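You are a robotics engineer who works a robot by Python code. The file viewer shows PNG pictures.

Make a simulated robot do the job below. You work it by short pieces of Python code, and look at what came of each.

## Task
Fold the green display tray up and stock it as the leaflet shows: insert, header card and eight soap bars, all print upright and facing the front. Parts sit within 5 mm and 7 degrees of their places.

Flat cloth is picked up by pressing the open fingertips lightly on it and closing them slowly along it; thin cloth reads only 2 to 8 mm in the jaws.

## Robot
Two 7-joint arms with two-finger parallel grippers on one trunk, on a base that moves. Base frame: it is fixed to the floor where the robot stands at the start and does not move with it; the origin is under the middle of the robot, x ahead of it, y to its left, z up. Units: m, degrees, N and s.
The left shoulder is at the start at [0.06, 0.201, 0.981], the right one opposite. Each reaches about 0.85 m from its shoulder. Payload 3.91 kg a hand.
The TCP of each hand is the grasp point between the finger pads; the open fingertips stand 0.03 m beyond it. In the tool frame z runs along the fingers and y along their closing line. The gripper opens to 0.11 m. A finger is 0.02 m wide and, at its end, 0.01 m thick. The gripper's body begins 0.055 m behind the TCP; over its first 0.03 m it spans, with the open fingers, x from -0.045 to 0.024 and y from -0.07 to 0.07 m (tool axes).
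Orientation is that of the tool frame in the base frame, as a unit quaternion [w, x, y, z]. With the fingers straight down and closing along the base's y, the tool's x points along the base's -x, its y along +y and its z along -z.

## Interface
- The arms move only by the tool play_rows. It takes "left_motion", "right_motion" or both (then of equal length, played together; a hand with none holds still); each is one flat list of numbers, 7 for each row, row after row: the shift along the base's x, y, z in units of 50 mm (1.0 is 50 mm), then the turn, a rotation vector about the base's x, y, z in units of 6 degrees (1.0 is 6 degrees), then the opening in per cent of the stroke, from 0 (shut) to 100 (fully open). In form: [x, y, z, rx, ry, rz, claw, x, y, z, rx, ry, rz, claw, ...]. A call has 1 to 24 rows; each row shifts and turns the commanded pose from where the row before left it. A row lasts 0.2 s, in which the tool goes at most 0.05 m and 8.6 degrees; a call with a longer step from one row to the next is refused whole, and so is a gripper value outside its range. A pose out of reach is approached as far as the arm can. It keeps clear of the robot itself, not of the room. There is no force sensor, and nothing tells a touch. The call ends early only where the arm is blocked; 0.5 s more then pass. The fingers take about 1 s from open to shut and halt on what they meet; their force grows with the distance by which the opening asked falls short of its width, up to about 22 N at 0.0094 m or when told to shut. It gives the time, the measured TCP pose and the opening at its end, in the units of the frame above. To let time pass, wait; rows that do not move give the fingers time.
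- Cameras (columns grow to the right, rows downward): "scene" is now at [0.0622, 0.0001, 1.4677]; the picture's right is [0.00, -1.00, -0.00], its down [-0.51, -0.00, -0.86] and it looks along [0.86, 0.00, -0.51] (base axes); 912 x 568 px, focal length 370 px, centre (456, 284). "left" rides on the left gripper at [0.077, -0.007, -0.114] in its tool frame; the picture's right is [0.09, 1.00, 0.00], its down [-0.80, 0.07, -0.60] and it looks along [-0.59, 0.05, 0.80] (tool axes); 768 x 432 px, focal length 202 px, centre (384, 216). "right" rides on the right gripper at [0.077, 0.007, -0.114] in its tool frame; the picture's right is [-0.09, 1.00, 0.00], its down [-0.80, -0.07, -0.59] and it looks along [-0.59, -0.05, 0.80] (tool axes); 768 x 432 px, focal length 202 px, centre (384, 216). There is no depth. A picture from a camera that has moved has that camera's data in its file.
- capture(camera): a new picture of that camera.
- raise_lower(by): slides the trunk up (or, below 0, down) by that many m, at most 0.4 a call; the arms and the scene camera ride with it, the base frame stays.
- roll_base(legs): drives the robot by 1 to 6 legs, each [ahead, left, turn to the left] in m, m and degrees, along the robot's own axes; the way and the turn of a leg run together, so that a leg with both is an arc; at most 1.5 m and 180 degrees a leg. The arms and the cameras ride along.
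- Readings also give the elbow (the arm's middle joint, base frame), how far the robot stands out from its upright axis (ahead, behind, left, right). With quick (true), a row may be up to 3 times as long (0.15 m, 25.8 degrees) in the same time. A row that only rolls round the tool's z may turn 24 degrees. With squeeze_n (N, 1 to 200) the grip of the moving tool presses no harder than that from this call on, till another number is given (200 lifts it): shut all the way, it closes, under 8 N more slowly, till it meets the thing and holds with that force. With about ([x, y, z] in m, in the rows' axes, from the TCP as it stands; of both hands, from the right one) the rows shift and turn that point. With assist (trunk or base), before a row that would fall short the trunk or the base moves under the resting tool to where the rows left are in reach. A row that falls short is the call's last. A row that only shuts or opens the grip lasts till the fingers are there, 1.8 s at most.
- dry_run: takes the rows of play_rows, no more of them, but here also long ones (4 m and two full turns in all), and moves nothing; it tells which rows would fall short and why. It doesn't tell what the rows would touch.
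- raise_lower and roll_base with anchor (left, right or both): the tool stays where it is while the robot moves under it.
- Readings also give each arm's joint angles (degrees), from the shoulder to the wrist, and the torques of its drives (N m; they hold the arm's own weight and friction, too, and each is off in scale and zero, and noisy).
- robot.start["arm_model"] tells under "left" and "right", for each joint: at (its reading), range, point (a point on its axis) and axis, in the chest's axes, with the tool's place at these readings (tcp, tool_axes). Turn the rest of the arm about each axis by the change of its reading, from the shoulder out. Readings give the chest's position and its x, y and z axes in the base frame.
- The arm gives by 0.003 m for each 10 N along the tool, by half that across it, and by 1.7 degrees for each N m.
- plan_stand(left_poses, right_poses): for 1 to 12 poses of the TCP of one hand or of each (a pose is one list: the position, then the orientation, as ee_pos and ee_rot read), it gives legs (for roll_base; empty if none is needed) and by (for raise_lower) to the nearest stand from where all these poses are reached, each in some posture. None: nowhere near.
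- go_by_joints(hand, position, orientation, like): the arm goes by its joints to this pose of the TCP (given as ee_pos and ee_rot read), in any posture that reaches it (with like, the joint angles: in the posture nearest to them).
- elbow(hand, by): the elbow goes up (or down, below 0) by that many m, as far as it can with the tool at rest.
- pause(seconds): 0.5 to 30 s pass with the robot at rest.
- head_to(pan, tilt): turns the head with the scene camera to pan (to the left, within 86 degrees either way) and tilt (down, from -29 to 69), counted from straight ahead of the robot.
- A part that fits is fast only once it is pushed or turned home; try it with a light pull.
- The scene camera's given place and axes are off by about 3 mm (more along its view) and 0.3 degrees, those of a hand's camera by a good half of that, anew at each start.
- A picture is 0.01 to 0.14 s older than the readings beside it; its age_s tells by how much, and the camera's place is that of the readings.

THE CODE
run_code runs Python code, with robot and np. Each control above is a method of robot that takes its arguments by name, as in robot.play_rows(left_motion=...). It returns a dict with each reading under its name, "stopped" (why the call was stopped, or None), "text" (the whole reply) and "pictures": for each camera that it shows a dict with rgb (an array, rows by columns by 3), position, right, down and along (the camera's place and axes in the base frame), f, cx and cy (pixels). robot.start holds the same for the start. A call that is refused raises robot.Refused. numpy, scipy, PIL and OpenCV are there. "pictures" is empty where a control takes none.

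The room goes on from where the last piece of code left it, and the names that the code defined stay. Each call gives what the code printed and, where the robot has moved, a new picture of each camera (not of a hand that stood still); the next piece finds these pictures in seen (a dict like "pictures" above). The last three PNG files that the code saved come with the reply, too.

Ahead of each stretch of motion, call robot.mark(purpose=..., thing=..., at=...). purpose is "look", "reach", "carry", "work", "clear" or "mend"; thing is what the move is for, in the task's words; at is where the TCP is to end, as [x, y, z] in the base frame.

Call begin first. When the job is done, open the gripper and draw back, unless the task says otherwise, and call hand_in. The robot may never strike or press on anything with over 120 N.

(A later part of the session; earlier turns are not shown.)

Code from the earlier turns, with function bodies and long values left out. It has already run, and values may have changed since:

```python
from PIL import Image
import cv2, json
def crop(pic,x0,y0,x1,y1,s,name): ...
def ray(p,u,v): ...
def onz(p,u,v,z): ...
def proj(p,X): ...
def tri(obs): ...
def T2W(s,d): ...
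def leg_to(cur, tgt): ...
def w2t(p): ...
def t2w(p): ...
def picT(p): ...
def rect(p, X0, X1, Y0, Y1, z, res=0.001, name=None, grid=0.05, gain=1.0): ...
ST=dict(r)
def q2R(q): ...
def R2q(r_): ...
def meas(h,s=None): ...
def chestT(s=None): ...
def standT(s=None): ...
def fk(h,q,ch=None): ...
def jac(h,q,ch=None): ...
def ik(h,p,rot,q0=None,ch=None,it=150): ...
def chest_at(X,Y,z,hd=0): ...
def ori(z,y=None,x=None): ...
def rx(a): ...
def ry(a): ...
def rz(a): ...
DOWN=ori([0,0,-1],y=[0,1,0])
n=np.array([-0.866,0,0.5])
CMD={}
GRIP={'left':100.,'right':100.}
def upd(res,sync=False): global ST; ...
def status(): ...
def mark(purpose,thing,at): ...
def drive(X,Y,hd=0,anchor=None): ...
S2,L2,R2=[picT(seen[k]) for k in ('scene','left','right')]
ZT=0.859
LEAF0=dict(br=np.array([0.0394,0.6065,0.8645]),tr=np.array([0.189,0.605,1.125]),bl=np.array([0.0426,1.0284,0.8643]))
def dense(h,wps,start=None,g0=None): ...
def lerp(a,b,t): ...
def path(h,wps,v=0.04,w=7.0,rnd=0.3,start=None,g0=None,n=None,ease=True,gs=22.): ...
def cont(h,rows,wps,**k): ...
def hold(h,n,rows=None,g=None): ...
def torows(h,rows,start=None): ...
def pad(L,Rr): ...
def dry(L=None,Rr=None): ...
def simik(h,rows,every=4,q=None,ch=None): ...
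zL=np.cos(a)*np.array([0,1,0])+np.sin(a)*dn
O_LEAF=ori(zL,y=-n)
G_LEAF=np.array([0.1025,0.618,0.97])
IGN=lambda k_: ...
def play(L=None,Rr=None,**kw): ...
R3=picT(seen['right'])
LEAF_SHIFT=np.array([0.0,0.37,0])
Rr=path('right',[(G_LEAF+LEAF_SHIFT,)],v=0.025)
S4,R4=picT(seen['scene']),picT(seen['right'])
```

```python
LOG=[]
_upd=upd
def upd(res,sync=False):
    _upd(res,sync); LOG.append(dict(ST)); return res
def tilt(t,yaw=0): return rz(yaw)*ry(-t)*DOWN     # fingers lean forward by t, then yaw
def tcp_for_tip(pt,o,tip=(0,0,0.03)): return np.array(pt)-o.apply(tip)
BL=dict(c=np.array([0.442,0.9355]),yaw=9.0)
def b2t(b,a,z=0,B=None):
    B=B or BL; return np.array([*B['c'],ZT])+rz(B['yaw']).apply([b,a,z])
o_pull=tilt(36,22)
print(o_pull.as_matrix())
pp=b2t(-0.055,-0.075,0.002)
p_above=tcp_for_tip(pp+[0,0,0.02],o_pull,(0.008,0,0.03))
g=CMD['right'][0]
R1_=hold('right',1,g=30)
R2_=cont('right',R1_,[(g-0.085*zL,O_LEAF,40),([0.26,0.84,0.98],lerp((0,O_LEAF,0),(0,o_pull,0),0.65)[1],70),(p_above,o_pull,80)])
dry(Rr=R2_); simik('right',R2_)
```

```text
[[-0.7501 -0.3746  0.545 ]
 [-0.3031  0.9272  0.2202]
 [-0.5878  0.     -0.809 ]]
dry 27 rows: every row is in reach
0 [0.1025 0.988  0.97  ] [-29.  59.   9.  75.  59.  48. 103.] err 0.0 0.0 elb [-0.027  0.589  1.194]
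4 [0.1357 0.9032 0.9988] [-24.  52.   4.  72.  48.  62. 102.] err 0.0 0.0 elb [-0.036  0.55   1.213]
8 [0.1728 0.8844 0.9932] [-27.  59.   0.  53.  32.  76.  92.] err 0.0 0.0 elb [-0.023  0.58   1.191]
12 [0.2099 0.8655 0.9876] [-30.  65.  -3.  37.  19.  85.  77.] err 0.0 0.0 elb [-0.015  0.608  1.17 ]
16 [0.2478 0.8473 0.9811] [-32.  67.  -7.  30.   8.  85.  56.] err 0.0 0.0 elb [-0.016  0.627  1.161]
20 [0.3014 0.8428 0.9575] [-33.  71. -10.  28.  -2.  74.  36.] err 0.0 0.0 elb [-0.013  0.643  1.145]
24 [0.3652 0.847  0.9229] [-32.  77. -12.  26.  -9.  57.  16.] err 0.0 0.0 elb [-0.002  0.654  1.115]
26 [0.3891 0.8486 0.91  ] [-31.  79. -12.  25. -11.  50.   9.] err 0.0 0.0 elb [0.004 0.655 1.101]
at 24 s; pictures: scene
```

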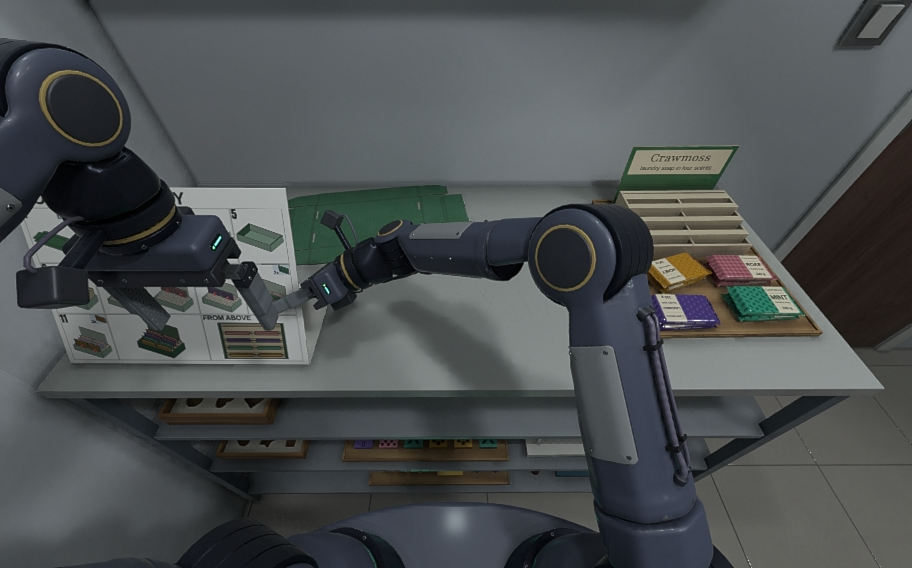

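```python
def boxpts(lo,hi,s=0.008):
    g=[np.linspace(l,h,max(2,int(np.ceil((h-l)/s))+1)) for l,h in zip(lo,hi)]
    P=np.stack(np.meshgrid(*g,indexing='ij'),-1).reshape(-1,3)
    m=(np.isclose(P,lo)|np.isclose(P,hi)).any(1); return P[m]
def handpts(g,h='right',parts=False):
    w=g/100*0.11/2; F=[]
    for s in (1,-1):
        for z,t in [(0.03,0.01),(0.025,0.0102),(0.02,0.0105),(0.01,0.011),(0.0,0.014),(-0.01,0.016),(-0.02,0.018),(-0.03,0.019),(-0.04,0.02),(-0.055,0.02)]:
            for x in (-0.01,-0.005,0,0.005,0.01):
                for y in (w,w+t/2,w+t): F.append((x,s*y,z))
    body=np.vstack([boxpts((-0.045,-0.07,-0.085),(0.024,0.07,-0.055)),boxpts((-0.045,-0.065,-0.115),(0.035,0.065,-0.085),0.012)])
    an=np.linspace(0,2*np.pi,16,endpoint=False)
    wr=np.array([(0.045*np.cos(a),0.045*np.sin(a),z) for z in np.arange(-0.24,-0.11,0.015) for a in an])
    yc=0.007 if h=='right' else -0.007
    cam=np.vstack([boxpts((0.066,yc-0.015,-0.142),(0.102,yc+0.015,-0.108)),boxpts((0.04,yc-0.008,-0.165),(0.095,yc+0.008,-0.135))])
    d=dict(fing=np.array(F),body=body,wrist=wr,cam=cam)
    return d if parts else np.vstack(list(d.values()))
def dbox(P,lo,hi):
    d=np.maximum(np.array(lo)-P,P-np.array(hi)); return np.linalg.norm(np.maximum(d,0),axis=1)+np.minimum(d.max(1),0)
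def clear(h,rows,boxes,skip=()):
    out={}
    for i,(p,o,g) in enumerate(rows):
        for k,P in handpts(g,h,True).items():
            if k in skip: continue
            W=o.apply(P)+p
            for nm,(lo,hi) in boxes.items():
                d=dbox(W,lo,hi).min()
                if (nm,k) not in out or d<out[(nm,k)][0]: out[(nm,k)]=(round(float(d),4),i)
    print({k:v for k,v in out.items() if v[0]<0.04})
from scipy.spatial import cKDTree
def clear2(L,Rr):
    L=L or hold('left',1); Rr=Rr or hold('right',1); L,Rr,n=pad(L,Rr); best=(9,)
    for i in range(n):
        A=L[i][1].apply(handpts(L[i][2],'left'))+L[i][0]; B=Rr[i][1].apply(handpts(Rr[i][2],'right'))+Rr[i][0]
        d,j=cKDTree(A).query(B); k=d.argmin()
        if d[k]<best[0]: best=(round(float(d[k]),4),i,handpts(L[i][2],'left')[j[k]].round(3),handpts(Rr[i][2],'right')[k].round(3))
    print('hand-hand',best)
BOX=dict(table=((-0.005,0,ZT-0.03),(0.6,1.42,ZT)),leaf=((0.04,0.976,ZT),(0.235,1.4,1.125)),wood=((0.1,0.04,ZT),(0.56,0.385,ZT+0.05)))
clear('right',R2_[4:],BOX)
mark('clear','leaflet',g-0.085*zL)
play(Rr=R1_)
mark('reach','green display tray',p_above)
play(Rr=R2_[1:]); status()
```

```text
{('table', 'fing'): (0.0208, 22), ('leaf', 'fing'): (0.0391, 0)}
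left pos [-0.0505  0.9821  1.1413] err mm [-0.5  2.1  1.3] deg [0.  0.  0.2] w 0.1097 q [-23.4, -12.3, -5.0, 96.0, -20.5, 102.1, 15.2] tau [-0.08, -0.11, 2.36, -5.7, 0.0, 0.01, -0.04] elb [-0.345  1.058  1.28 ]
right pos [0.387  0.848  0.9105] err mm [-2.  -0.7  0.5] deg [-0.1 -0.2  0.2] w 0.0876 q [-31.1, 77.2, -11.2, 28.5, -12.3, 48.4, 9.1] tau [-6.22, -19.52, 0.49, -7.24, -0.11, -0.55, -0.05] elb [0.004 0.652 1.11 ]
stand [-0.3403  0.7171  0.    ] chest z 0.9811 t 31.1
at 31 s; pictures: scene, right
```

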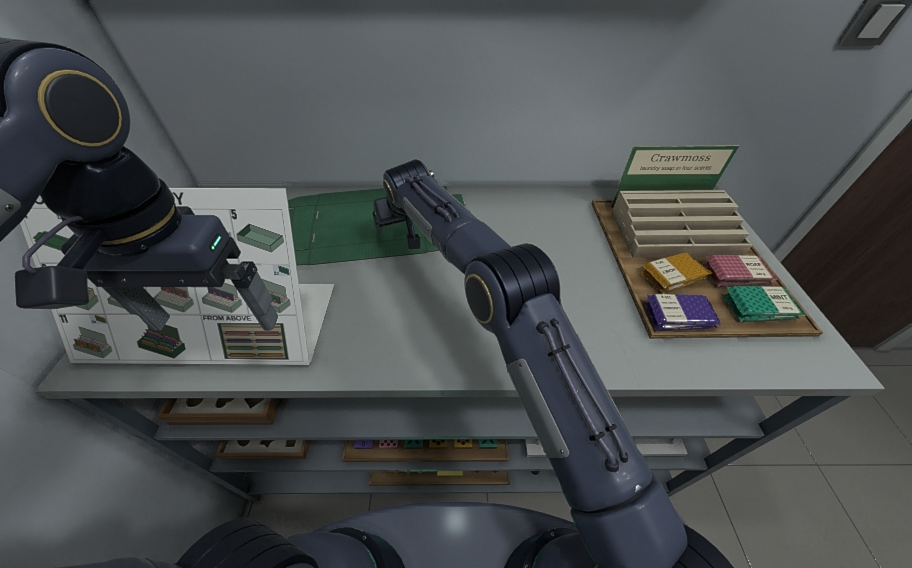

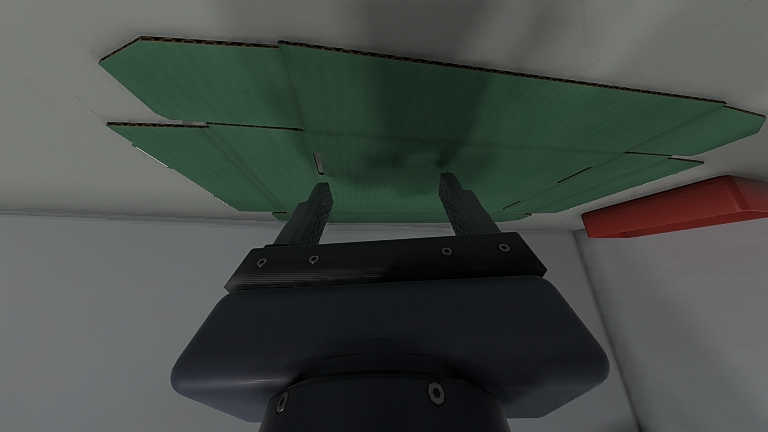

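```python
S5,R5=picT(seen['scene']),picT(seen['right'])
print(R5['position'])
im=crop(seen['right'],80,20,400,230,4.4,'a.png'); im.rotate(180).save('a.png')
im=crop(seen['right'],448,50,768,250,4.4,'b.png'); im.rotate(180).save('b.png')
rect(R5,0.25,0.62,0.65,1.22,ZT+0.002,0.0004,'c.png',gain=2)
```

```text
[0.2635 0.8055 0.9584]
at 31 s; pictures: a.png, b.png, c.png
```

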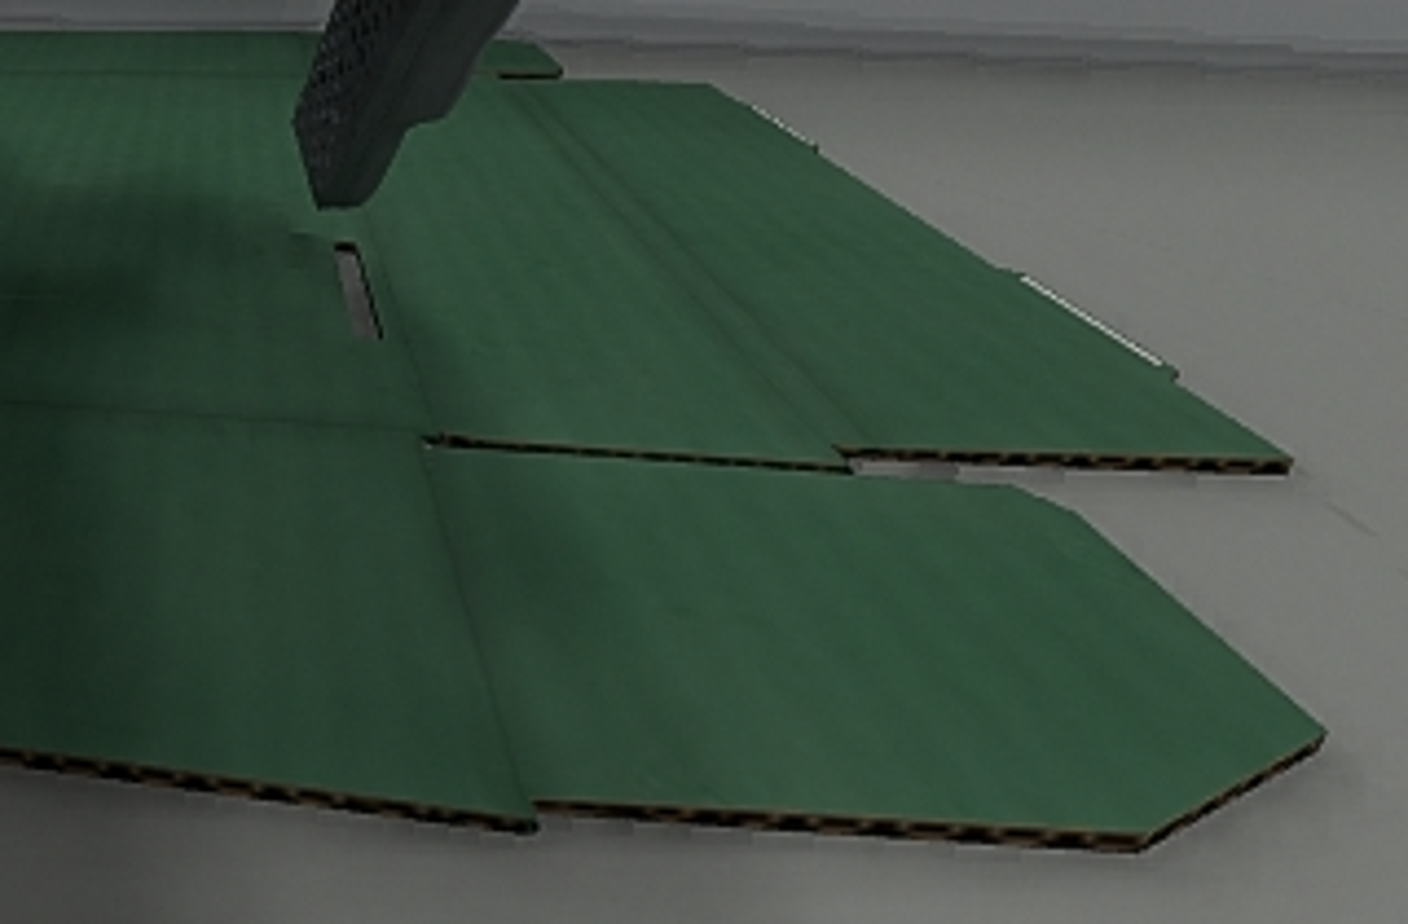

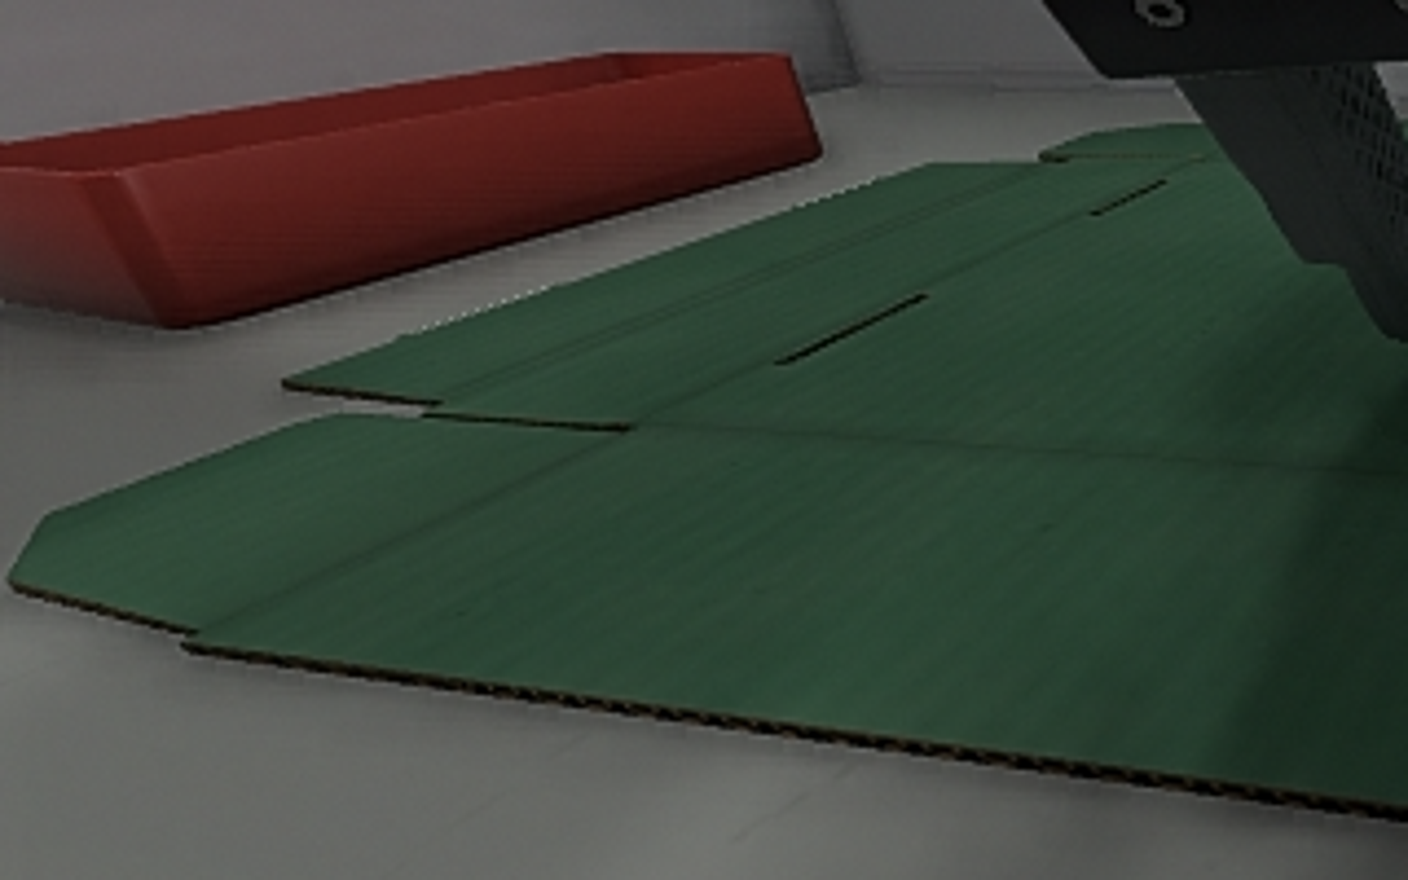

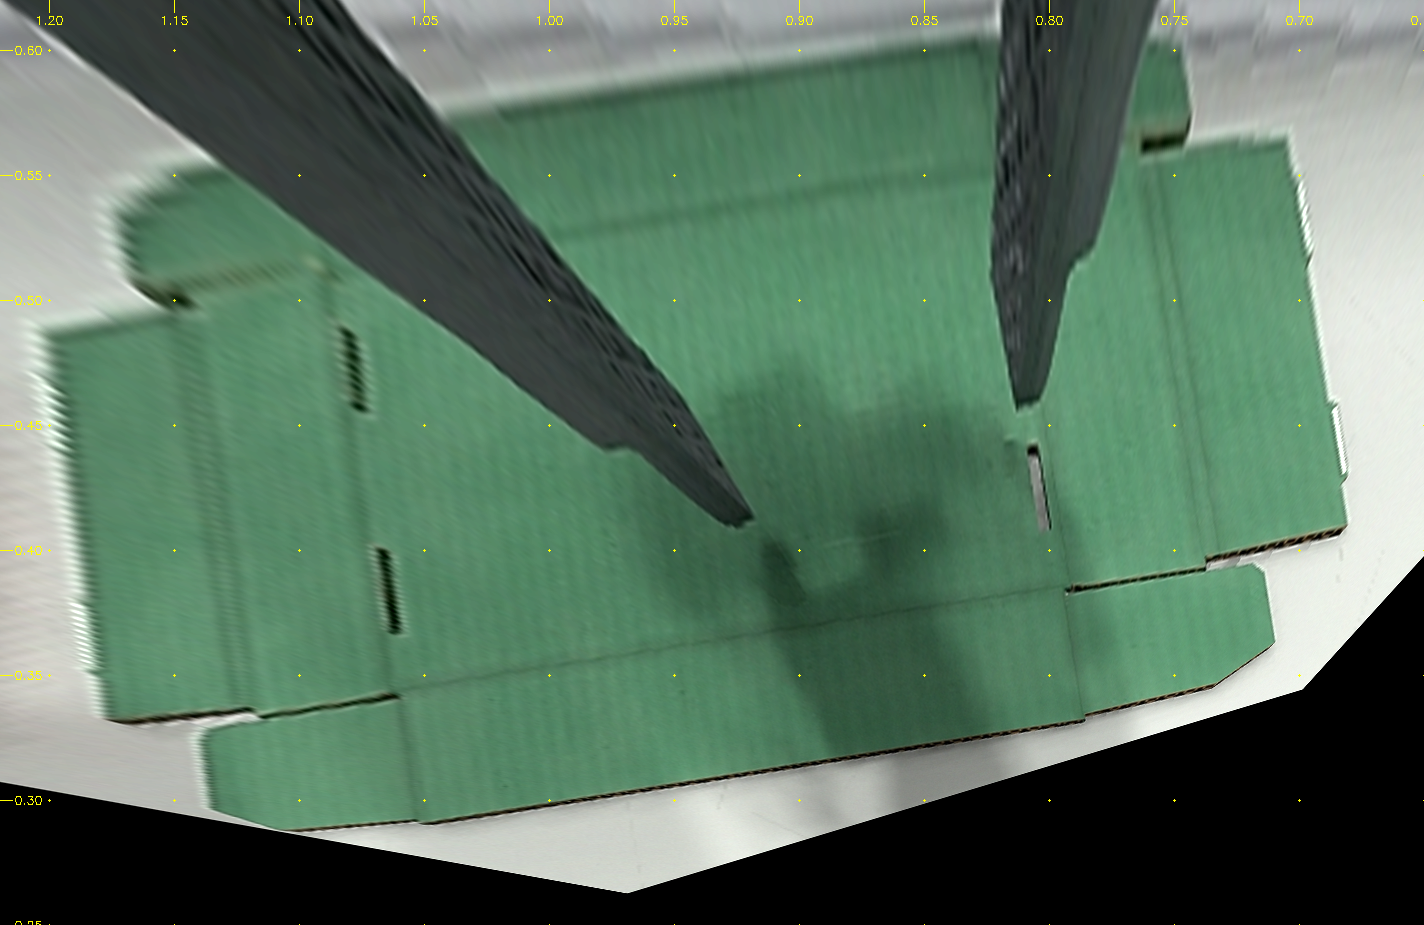

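```python
print(tri([(R4,590+405/6,742/6),(R5,768-183/4.4,250-645/4.4)]))
print(tri([(R4,590+265/6,115/6),(R5,768-283/4.4,250-382/4.4)]))
print(tri([(R4,590+1025/6,455/6),(R5,768-632/4.4,250-425/4.4)]))
def force(h,ref,s=None,wts=(1,1,1,1,3,3,3)):
    s=s or ST
    J=jac(h,s[h+'_joint angles'],chestT(s)); dt=np.array(s[h+'_joint torques'])-np.array(ref[h+'_joint torques'])
    W=np.array(wts,float)
    return -np.linalg.lstsq((J[:3].T*W[:,None]),dt*W,rcond=None)[0]   # force on the tool
ref=dict(ST)
mark('work','green display tray',p_above-[0,0,0.02])
play(Rr=path('right',[(p_above-[0,0,0.0195],)],n=4)); status(); print(force('right',ref))
```

```text
(array([0.2871, 1.0476, 0.8602]), [array([ 6.3, -4.2]), array([ 6.6, -6.4])])
(array([0.3276, 1.1685, 0.8605]), [array([ 4.9, -4.8]), array([ 3.6, -3.4])])
(array([0.3376, 1.0549, 0.8618]), [array([ 9.7, -5.5]), array([ 3.3, -4. ])])
left pos [-0.0506  0.9821  1.1414] err mm [-0.6  2.1  1.4] deg [0.  0.  0.2] w 0.1097 q [-23.4, -12.3, -5.0, 96.0, -20.5, 102.1, 15.2] tau [-0.13, -0.18, 2.4, -5.29, -0.01, -0.05, -0.06] elb [-0.348  1.06   1.282]
right pos [0.3872 0.8482 0.8937] err mm [-1.8 -0.4  3.2] deg [ 0.1 -0.2  0.1] w 0.0877 q [-30.9, 77.8, -11.4, 30.5, -12.4, 45.6, 9.7] tau [-6.55, -17.54, 0.21, -5.47, -0.05, -0.03, -0.09] elb [0.004 0.651 1.109]
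stand [-0.3403  0.7171  0.    ] chest z 0.9812 t 32.2
[1.8811 0.1197 2.398 ]
at 32 s; pictures: scene, right
```

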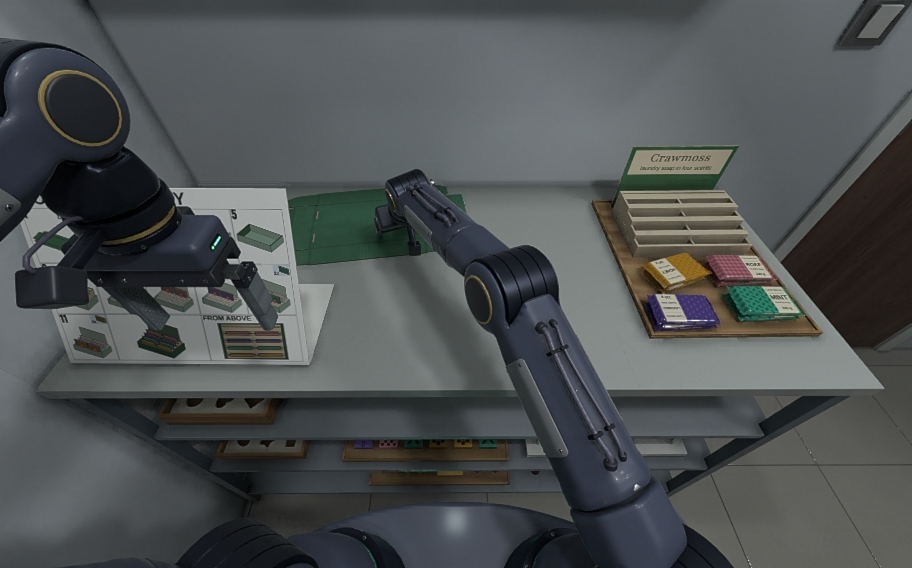

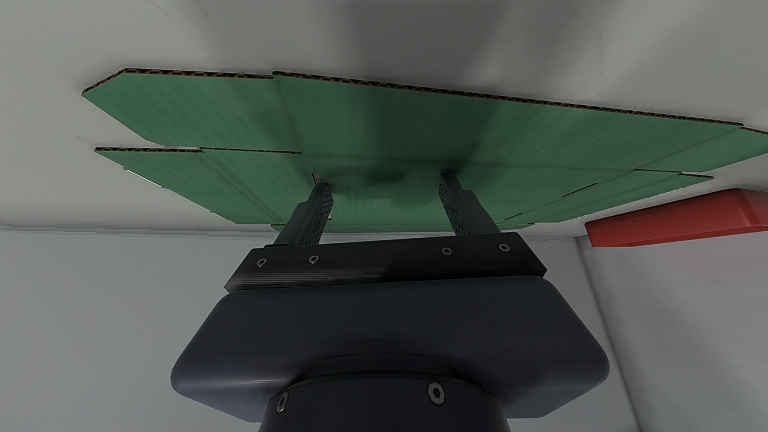

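```python
ZT=0.8615
BL=dict(c=np.array([0.445,0.938]),yaw=9.0)
def drag_rows(h,B0,wps,dz=0.0,v=0.025,w=5,rnd=0.4):
    # wps: list of (X,Y,yaw) of the blank; the hand keeps its place on it
    p,o=CMD[h]; c0=np.array([*B0['c'],0]); rel=rz(-B0['yaw']).apply(p-c0); ro=rz(-B0['yaw'])*o
    rows=path(h,[([x,y,0],rz(a)) for x,y,a in wps],start=(c0,rz(B0['yaw'])),v=v,w=w,rnd=rnd)
    return [(c+r_.apply(rel)+[0,0,dz],r_*ro,g) for c,r_,g in rows]
Rr=drag_rows('right',BL,[(0.42,0.70,0),(0.25,0.685,0)],dz=-0.0005)
dry(Rr=Rr)
mark('carry','green display tray',Rr[-1][0])
play(Rr=Rr); status()
```

```text
dry 17 rows: every row is in reach
left pos [-0.0503  0.9817  1.1413] err mm [-0.3  1.7  1.3] deg [0.  0.  0.2] w 0.1097 q [-23.3, -12.1, -5.1, 95.9, -20.5, 102.1, 15.1] tau [-0.18, -0.49, 2.25, -5.73, -0.02, -0.02, -0.05] elb [-0.346  1.058  1.282]
right pos [0.1785 0.6042 0.8925] err mm [-2.2 -1.3  2.5] deg [ 0.1 -0.5 -0.2] w 0.0878 q [-39.0, 31.5, -31.9, 114.4, -17.8, 5.5, 13.8] tau [-3.11, -6.93, 0.1, -2.24, -0.05, 0.6, -0.01] elb [-0.141  0.526  1.291]
stand [-0.3403  0.7171  0.    ] chest z 0.9807 t 36.1
at 36 s; pictures: scene, right
```

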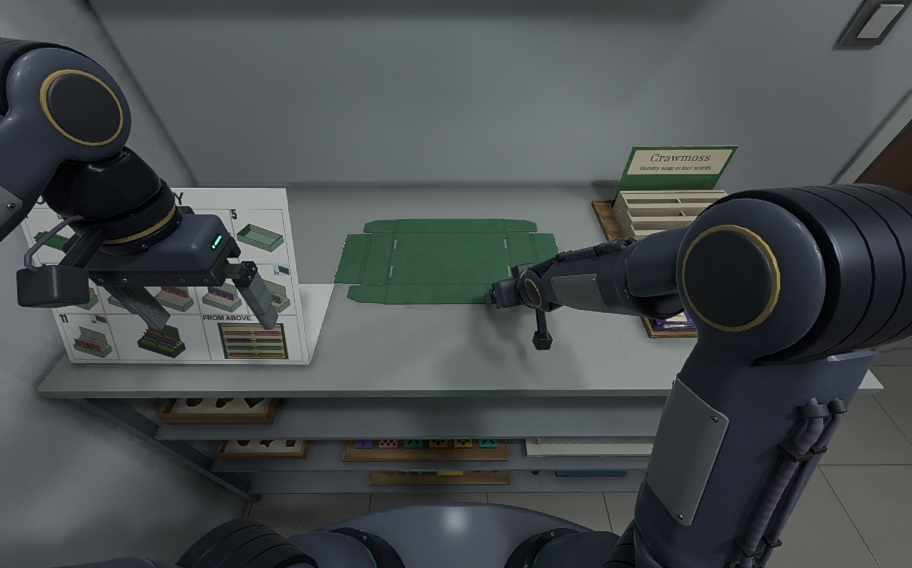

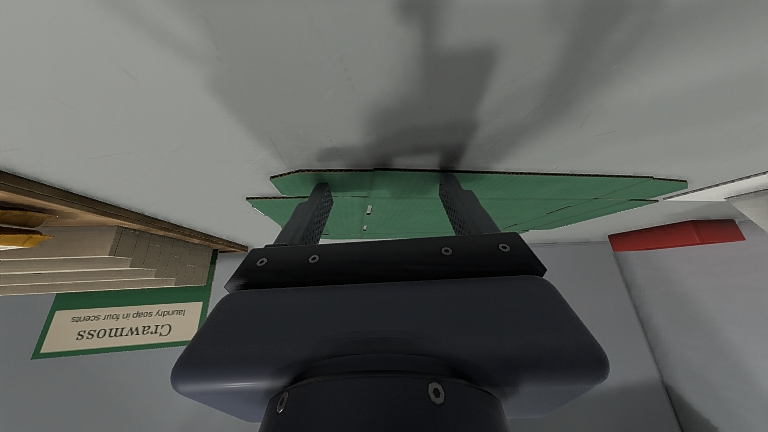

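```python
S6,R6=picT(seen['scene']),picT(seen['right'])
rect(S6,-0.05,0.52,0.36,1.04,ZT+0.0016,0.0005,'a.png',gain=1.5)
# table edge
def edge_pts(p,us,v0,v1,z):
    g=p['rgb'].astype(float).mean(2); out=[]
    for u in us:
        c=g[v0:v1,u-2:u+3].mean(1); d=np.abs(np.diff(c)); k=d.argmax()
        w=d[max(k-1,0):k+2]; kk=(w*np.arange(max(k-1,0),max(k-1,0)+len(w))).sum()/w.sum()
        out.append(onz(p,u+0.5,v0+kk+1,z))
    return np.array(out)
print(edge_pts(S6,[100,200,300,400,500,600],384,394,ZT)[:,:2].T)
print(edge_pts(S2,[100,200,300,400,500,600,700,800],384,393,ZT)[:,:2].T)
for u,v in [(130,114.5),(384,82),(600,55.5),(760,39)]: print(onz(R2,u,v,ZT))
crop(R2,250,50,550,110,4,'b.png')
```

```text
[[-0.0098 -0.0095 -0.0086 -0.008  -0.007  -0.0063]
 [ 1.3124  1.1454  0.9785  0.8112  0.6435  0.4756]]
[[-0.0094 -0.0094 -0.009  -0.008  -0.0076 -0.0069 -0.006  -0.0055]
 [ 1.3121  1.1448  0.9777  0.8105  0.643   0.4752  0.3072  0.139 ]]
[0.0013 0.182  0.8615]
[-0.0056  0.5217  0.8615]
[-0.0096  0.7713  0.8615]
[-0.0094  0.94    0.8615]
at 36 s; pictures: a.png, b.png
```

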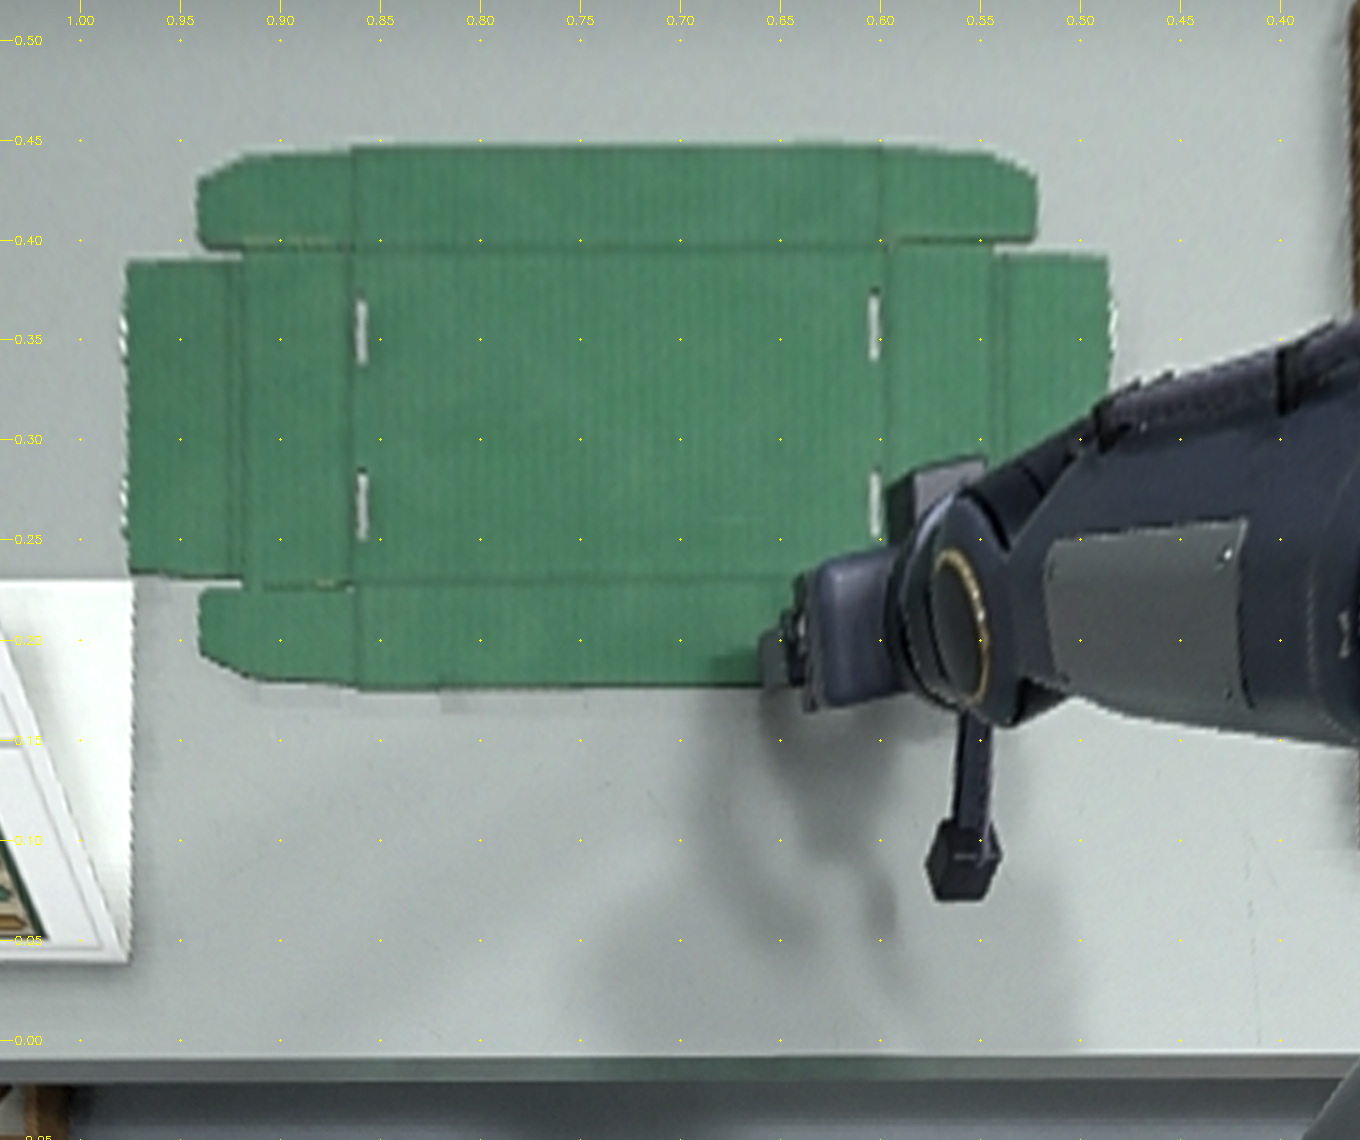

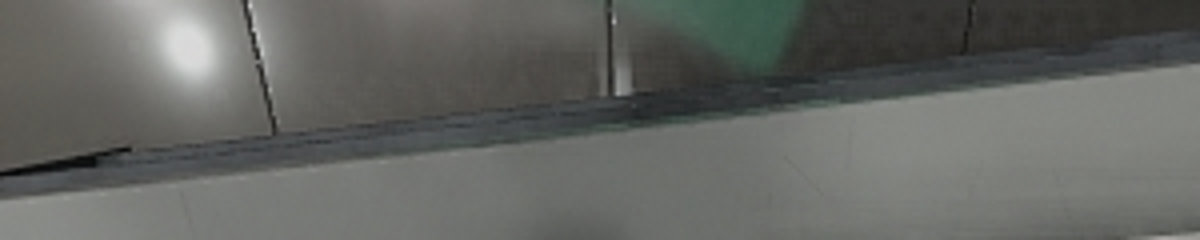

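```python
ZC=0.8635   # card top
BL=dict(c=np.array([0.3125,0.7305]),yaw=0.5)
TIP=np.array([0.009,0,0.03])
oL=tilt(12,0.5)
pL=tcp_for_tip([*BL['c'],ZC],oL,TIP)+oL.apply([0.009,0,0])*[1,1,0]
pr=CMD['right'][0]
Rr=path('right',[(pr+[-0.005,-0.005,0.035],),([0.05,0.47,0.99],tilt(30,15),10)],rnd=0.5)
L=path('left',[([0.03,0.82,1.08],),(pL+[-0.03,0.005,0.06],oL),(pL+[0,0,0.012],oL)],rnd=0.5)
L=hold('left',1)+L
dry(L,Rr); simik('left',L); clear('left',L,BOX); clear2(L,Rr)
mark('reach','green display tray',pL)
play(L,Rr); status(); ref=dict(ST)
play(L=path('left',[(pL-[0,0,0.004],)],n=3)); status(); print(force('left',ref))
```

```text
dry 16 rows: every row is in reach
0 [-0.05  0.98  1.14] [-23. -12.  -5.  96. -21. 102.  15.] err 0.0 0.0 elb [-0.345  1.06   1.282]
4 [0.0076 0.8701 1.0976] [-28.   4.   1.  96. -18.  90.  30.] err 0.0 0.0 elb [-0.263  1.027  1.301]
8 [0.1158 0.7905 1.0364] [-28.  25.   1.  85. -21.  77.  34.] err 0.0 0.0 elb [-0.155  0.962  1.292]
12 [0.2435 0.7467 0.9714] [-26.  47.  -1.  64. -24.  70.  32.] err 0.0 0.0 elb [-0.058  0.9    1.234]
15 [0.3063 0.7304 0.9067] [-23.  61.  -1.  49. -24.  67.  30.] err 0.0 0.0 elb [-0.008  0.87   1.173]
{('table', 'fing'): (0.0163, 15), ('leaf', 'fing'): (0.0391, 4)}
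hand-hand (0.1855, 9, array([ 0.024, -0.07 , -0.055]), array([-0.045,  0.07 , -0.055]))
left pos [0.3042 0.7297 0.9073] err mm [-2.1 -0.8  0.6] deg [0.  0.2 0.1] w 0.1097 q [-22.7, 60.2, -0.8, 51.0, -24.5, 66.8, 30.0] tau [-5.7, -17.42, 1.72, -5.83, -0.1, -0.18, -0.05] elb [-0.014  0.869  1.179]
right pos [0.0479 0.4696 0.9916] err mm [-2.1 -0.4  1.6] deg [-0.1  0.  -0. ] w 0.0114 q [-39.4, -12.2, -34.5, 124.4, -30.1, 40.2, 2.5] tau [-1.68, 1.21, 2.57, -6.01, -0.16, -0.59, 0.05] elb [-0.335  0.362  1.276]
stand [-0.3403  0.7171  0.    ] chest z 0.9803 t 40.4
left pos [0.305  0.7295 0.894 ] err mm [-1.3 -1.   3.3] deg [ 0.1 -0.1 -0. ] w 0.1096 q [-22.3, 60.9, -1.0, 52.1, -24.6, 64.8, 30.2] tau [-4.99, -14.91, 1.2, -4.37, -0.07, 0.1, 0.02] elb [-0.009  0.872  1.176]
right pos [0.0476 0.4697 0.9917] err mm [-2.4 -0.3  1.7] deg [ 0.  -0.2  0.1] w 0.0114 q [-39.4, -12.2, -34.6, 124.4, -30.1, 40.2, 2.4] tau [-1.48, 1.2, 2.49, -6.01, -0.05, -0.63, -0.01] elb [-0.336  0.36   1.277]
stand [-0.3403  0.7171  0.    ] chest z 0.9804 t 41.3
[ 0.4653 -0.319   4.167 ]
at 41 s; pictures: scene, right, left
```

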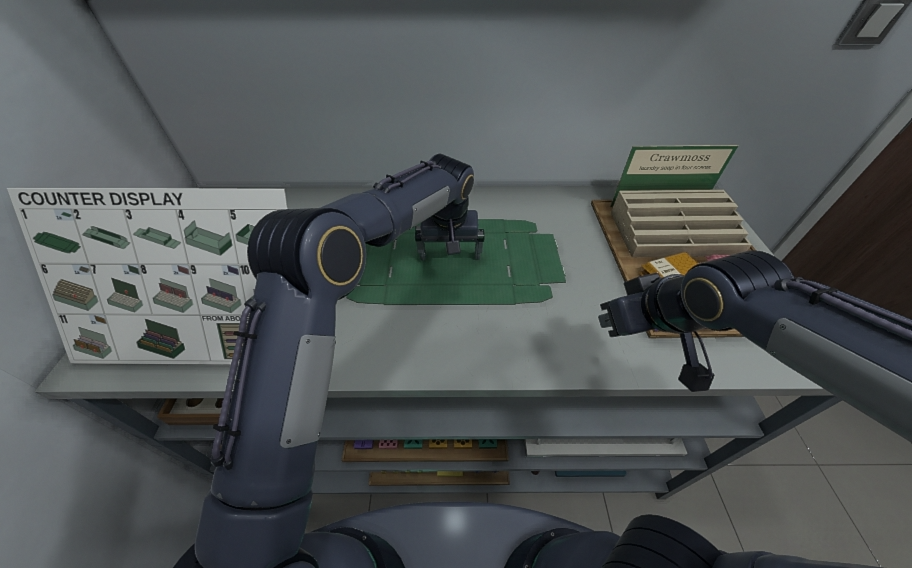

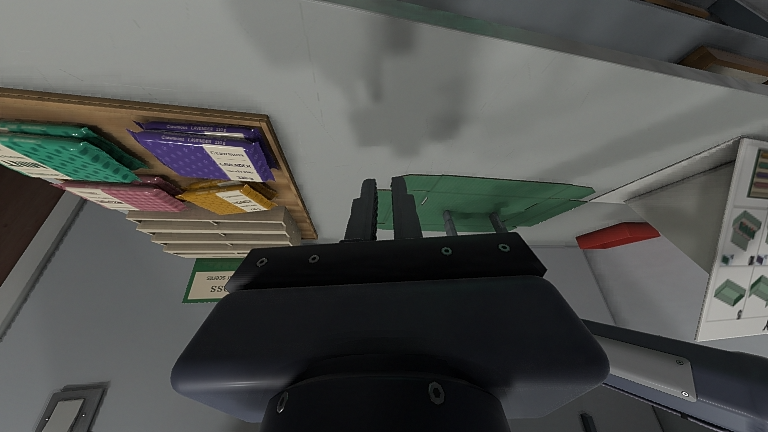

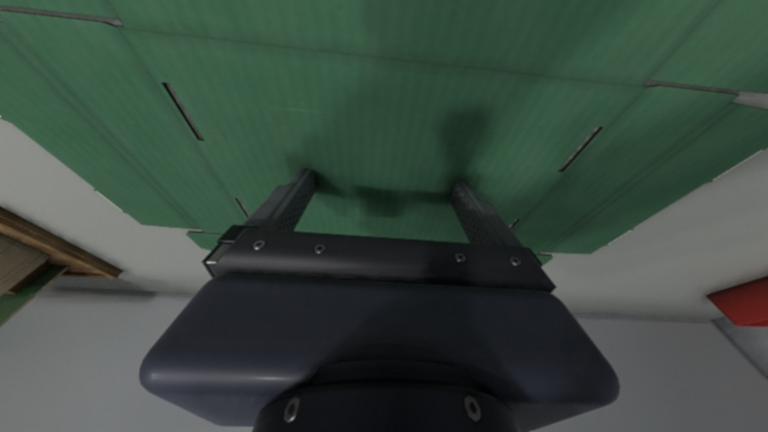

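```python
XE=-0.007
p0=CMD['left'][0]
zf=ZC+0.03-0.006
L=path('left',[(p0-[0,0,0.002],)],n=1)
L=cont('left',L,[([p0[0],0.68,p0[2]-0.002],tilt(12,0)),([XE+0.088,0.675,zf],tilt(0,-0.2))],v=0.02,rnd=0.4)
dry(L)
mark('carry','green display tray',L[-1][0])
play(L); status()
```

```text
dry 16 rows: every row is in reach
left pos [0.0809 0.6739 0.8937] err mm [-0.1 -1.1  6.2] deg [-0.  -0.6  0.1] w 0.1095 q [-36.5, 42.7, 0.6, 92.5, -19.6, 58.2, 49.1] tau [-2.2, -8.09, 1.89, -2.58, 0.49, 0.2, 0.05] elb [-0.093  0.877  1.261]
right pos [0.0478 0.4696 0.9915] err mm [-2.2 -0.4  1.5] deg [-0.  -0.1 -0. ] w 0.0114 q [-39.5, -12.0, -34.7, 124.3, -30.0, 40.1, 2.3] tau [-1.36, 0.45, 2.74, -6.05, -0.09, -0.53, 0.01] elb [-0.336  0.36   1.277]
stand [-0.3403  0.7171  0.    ] chest z 0.9814 t 44.8
at 45 s; pictures: scene, left
```

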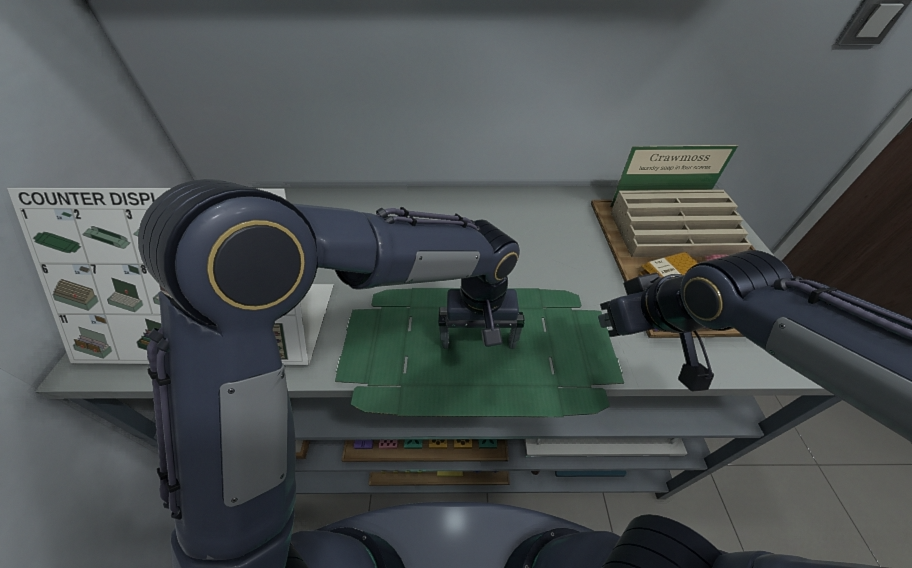

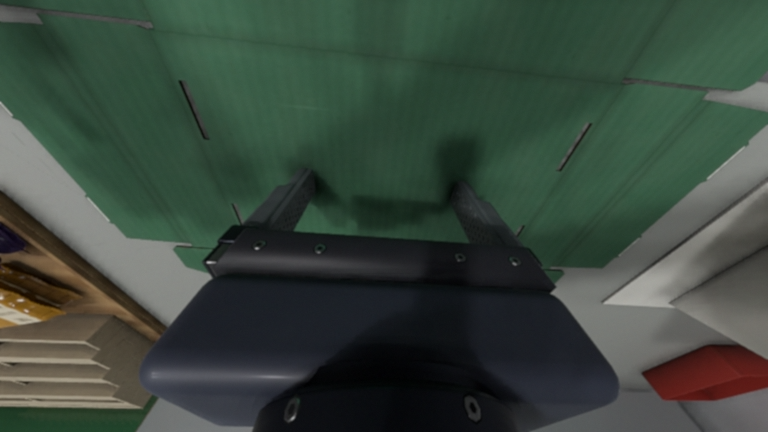

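```python
HA,HB,HW,EAR,OW,SP,IW=0.13375,0.084,0.053,0.078,0.0545,0.007,0.0505
def tray_polys(B,w=(0,0),e=((0,0),(0,0)),o=(0,0),s=((0,0),(0,0)),z=None):
    """w[i]: long walls (0: -b, 1: +b); e[i][j]: ears (j 0: -a, 1: +a); o[j]: end walls; s[j]: two spine creases"""
    P={}
    P['base']=np.array([(-HB,-HA,0),(HB,-HA,0),(HB,HA,0),(-HB,HA,0)])
    for i,sb in enumerate((-1,1)):
        t=np.radians(w[i]); u=np.array([sb*np.cos(t),0,np.sin(t)]); nn=np.array([-sb*np.sin(t),0,np.cos(t)])
        c=np.array([sb*HB,0,0]); A=np.array([0,HA,0])
        P['w%d'%i]=np.array([c-A,c+A,c+A+HW*u,c-A+HW*u])
        for j,sa in enumerate((-1,1)):
            t2=np.radians(e[i][j]); d=np.array([0,sa*np.cos(t2),0])+nn*np.sin(t2); c2=c+sa*A
            P['e%d%d'%(i,j)]=np.array([c2+x*d+y*u for x,y in [(0,0.0015),(0.072,0.002),(EAR,0.006),(EAR,0.035),(0.054,0.047),(0,0.051)]])
    for j,sa in enumerate((-1,1)):
        c=np.array([0,sa*HA,0]); t=0
        for nm,ln,hw,an in (('o',OW,HB,o[j]),('s',SP,HB-0.004,s[j][0]),('i',IW,HB-0.005,s[j][1])):
            t+=np.radians(an); d=np.array([0,sa*np.cos(t),np.sin(t)]); W=np.array([hw,0,0])
            P[nm+str(j)]=np.array([c-W,c+W,c+W+ln*d,c-W+ln*d]); c=c+ln*d
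        for k,sb in enumerate((-1,1)):
            P['slot%d%d'%(j,k)]=np.array([(sb*b,sa*a,0) for b,a in [(0.026,0.126),(0.060,0.126),(0.060,0.1305),(0.026,0.1305)]])
    return {k:rz(B['yaw']).apply(v)+[*B['c'],ZC if z is None else z] for k,v in P.items()}
def overlay(p,polys,box,s,name,gain=1.5,pts=(),rot=False,col=(255,60,60)):
    x0,y0,x1,y1=box
    im=np.array(Image.fromarray(p['rgb']).crop(box).resize((int((x1-x0)*s),int((y1-y0)*s)),Image.BICUBIC)).astype(float)
    im=np.ascontiguousarray(np.clip(im*gain,0,255).astype(np.uint8))
    for v in (polys.values() if isinstance(polys,dict) else polys):
        if ((v-p['position'])@p['along']).min()<0.005: continue
        uv=(proj(p,v)-[x0,y0])*s-0.5
        cv2.polylines(im,[np.round(uv*8).astype(np.int32)],True,col,1,cv2.LINE_AA,3)
    for X in pts:
        uv=(proj(p,X)-[x0,y0])*s; cv2.circle(im,tuple(int(x) for x in uv),2,(255,255,0),-1)
    if rot: im=im[::-1,::-1]
    Image.fromarray(im).save(name)
def cams():
    return {k:picT(seen[k]) for k in seen}
C=cams()
BL=dict(c=np.array([0.084,0.675]),yaw=-0.2)
overlay(C['scene'],tray_polys(BL),(320,275,640,430),4.4,'a.png')
overlay(C['left'],tray_polys(BL),(0,0,768,300),1.8,'b.png',rot=True)
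```

```text
at 45 s; pictures: a.png, b.png
```

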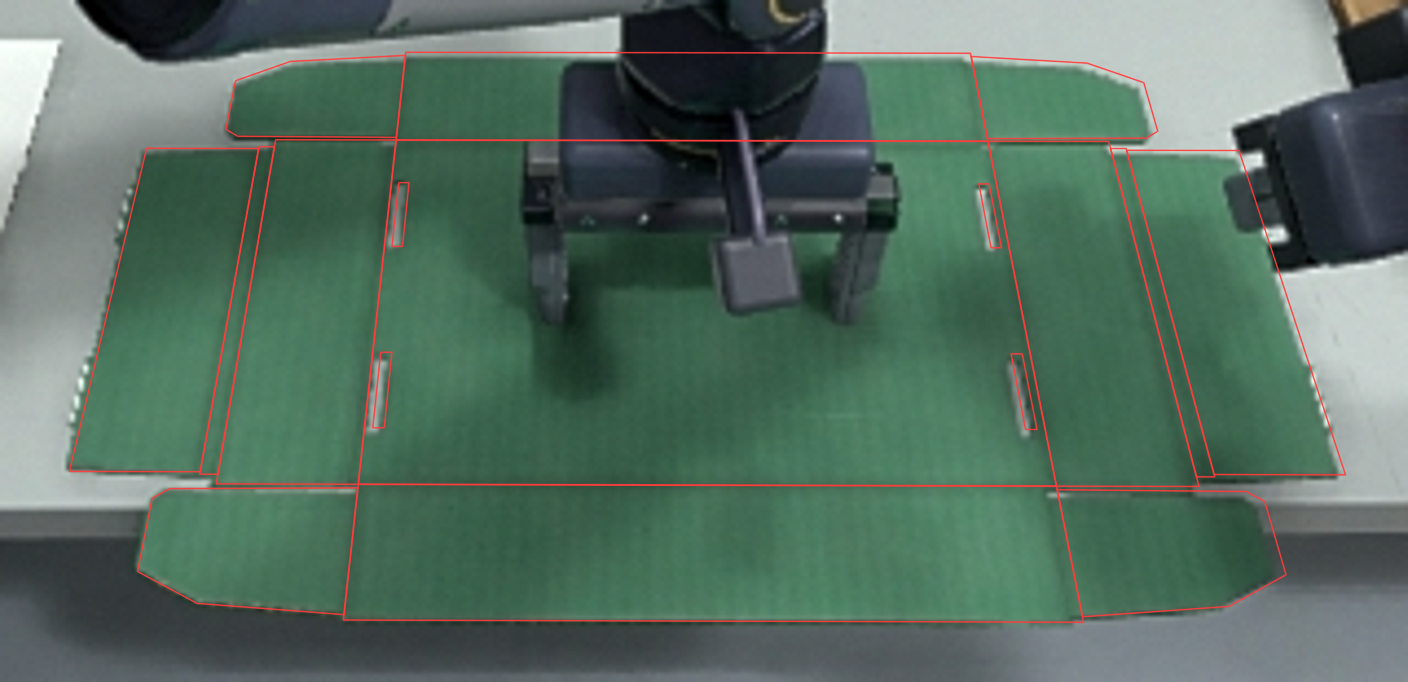

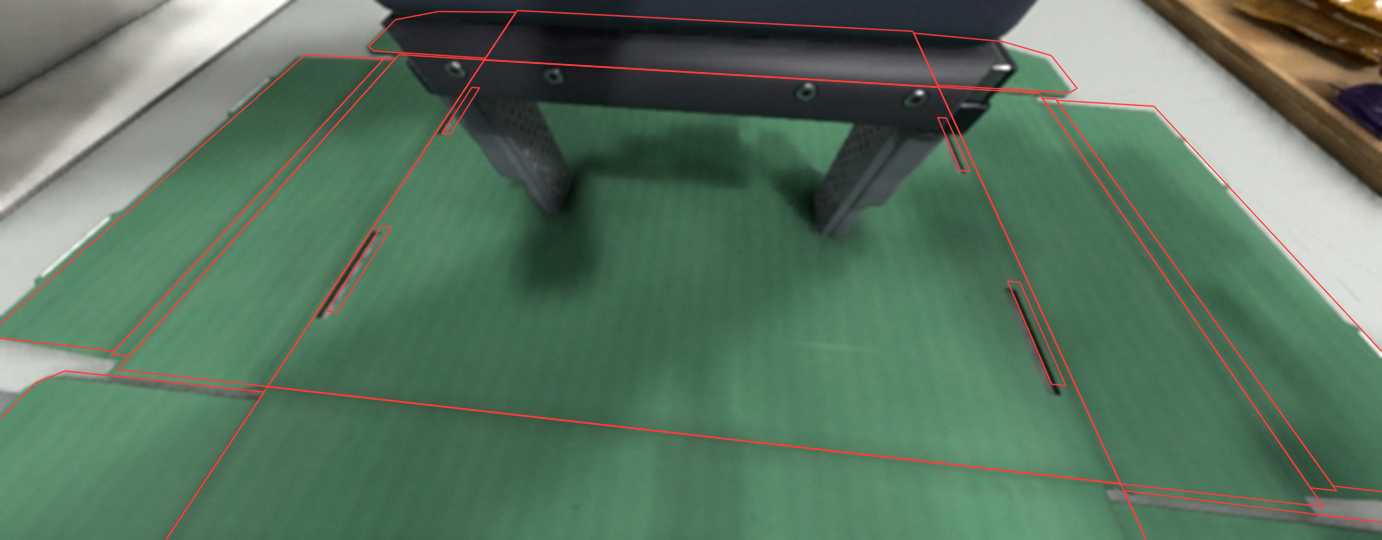

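```python
BL=dict(c=np.array([0.0825,0.677]),yaw=-0.2)
keepL=CMD['left']
mark('reach','green display tray',[-0.10,0.44,0.99])
res=drive(-0.495,0.69,anchor='left'); print(res['text']); status(); print(keepL[0])
C=cams()
overlay(C['scene'],tray_polys(BL),(320,220,640,380),4.4,'a.png')
```

```text
time_s: 48.6
left_ee_pos: [1.1219, 0.2369, 0.8918]
left_ee_rot: [0.0, 0.561, 0.828, -0.001]
left_grip_width: 0.1099
left_joint angles: [-25.6, 58.8, -0.1, 57.6, -18.8, 73.1, 32.2]
left_joint torques: [-3.12, -12.37, 0.54, -4.14, -0.21, 0.14, -0.01]
left_elbow: [1.1744, 0.5329, 1.1891]
right_ee_pos: [0.8375, 0.3227, 0.9925]
right_ee_rot: [0.231, 0.43, 0.865, -0.115]
right_grip_width: 0.0114
right_joint angles: [-39.5, -12.1, -34.7, 124.4, -30.0, 40.1, 2.3]
right_joint torques: [-1.46, 0.59, 2.54, -6.18, -0.04, -0.52, -0.01]
right_elbow: [0.5913, 0.6348, 1.275]
trunk travel left (down, up): [-0.425, 0.165]
robot x, y, heading: [0.9187, 0.776, -67.8]
stands out: [0.626, 0.287, 0.294, 0.429]
chest position: [0.9204, 0.7741, 0.9814]
chest axes: [[0.3769, -0.9262, -0.0013], [0.9262, 0.3769, 0.001], [-0.0004, -0.0015, 1.0]]
head pan, tilt: [-0.1, 48.0]
left pos [0.0808 0.6748 0.8918] err mm [0. 0. 0.] deg [0. 0. 0.] w 0.1099 q [-25.6, 58.8, -0.1, 57.6, -18.8, 73.1, 32.2] tau [-3.12, -12.37, 0.54, -4.14, -0.21, 0.14, -0.01] elb [-0.174  0.834  1.189]
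right pos [-0.1053  0.4432  0.9925] err mm [0. 0. 0.] deg [0. 0. 0.] w 0.0114 q [-39.5, -12.1, -34.7, 124.4, -30.0, 40.1, 2.3] tau [-1.46, 0.59, 2.54, -6.18, -0.04, -0.52, -0.01] elb [-0.487  0.332  1.275]
stand [-0.4952  0.6883  0.2   ] chest z 0.9814 t 48.6
[0.081  0.675  0.8875]
at 49 s; pictures: scene, right, a.png
```

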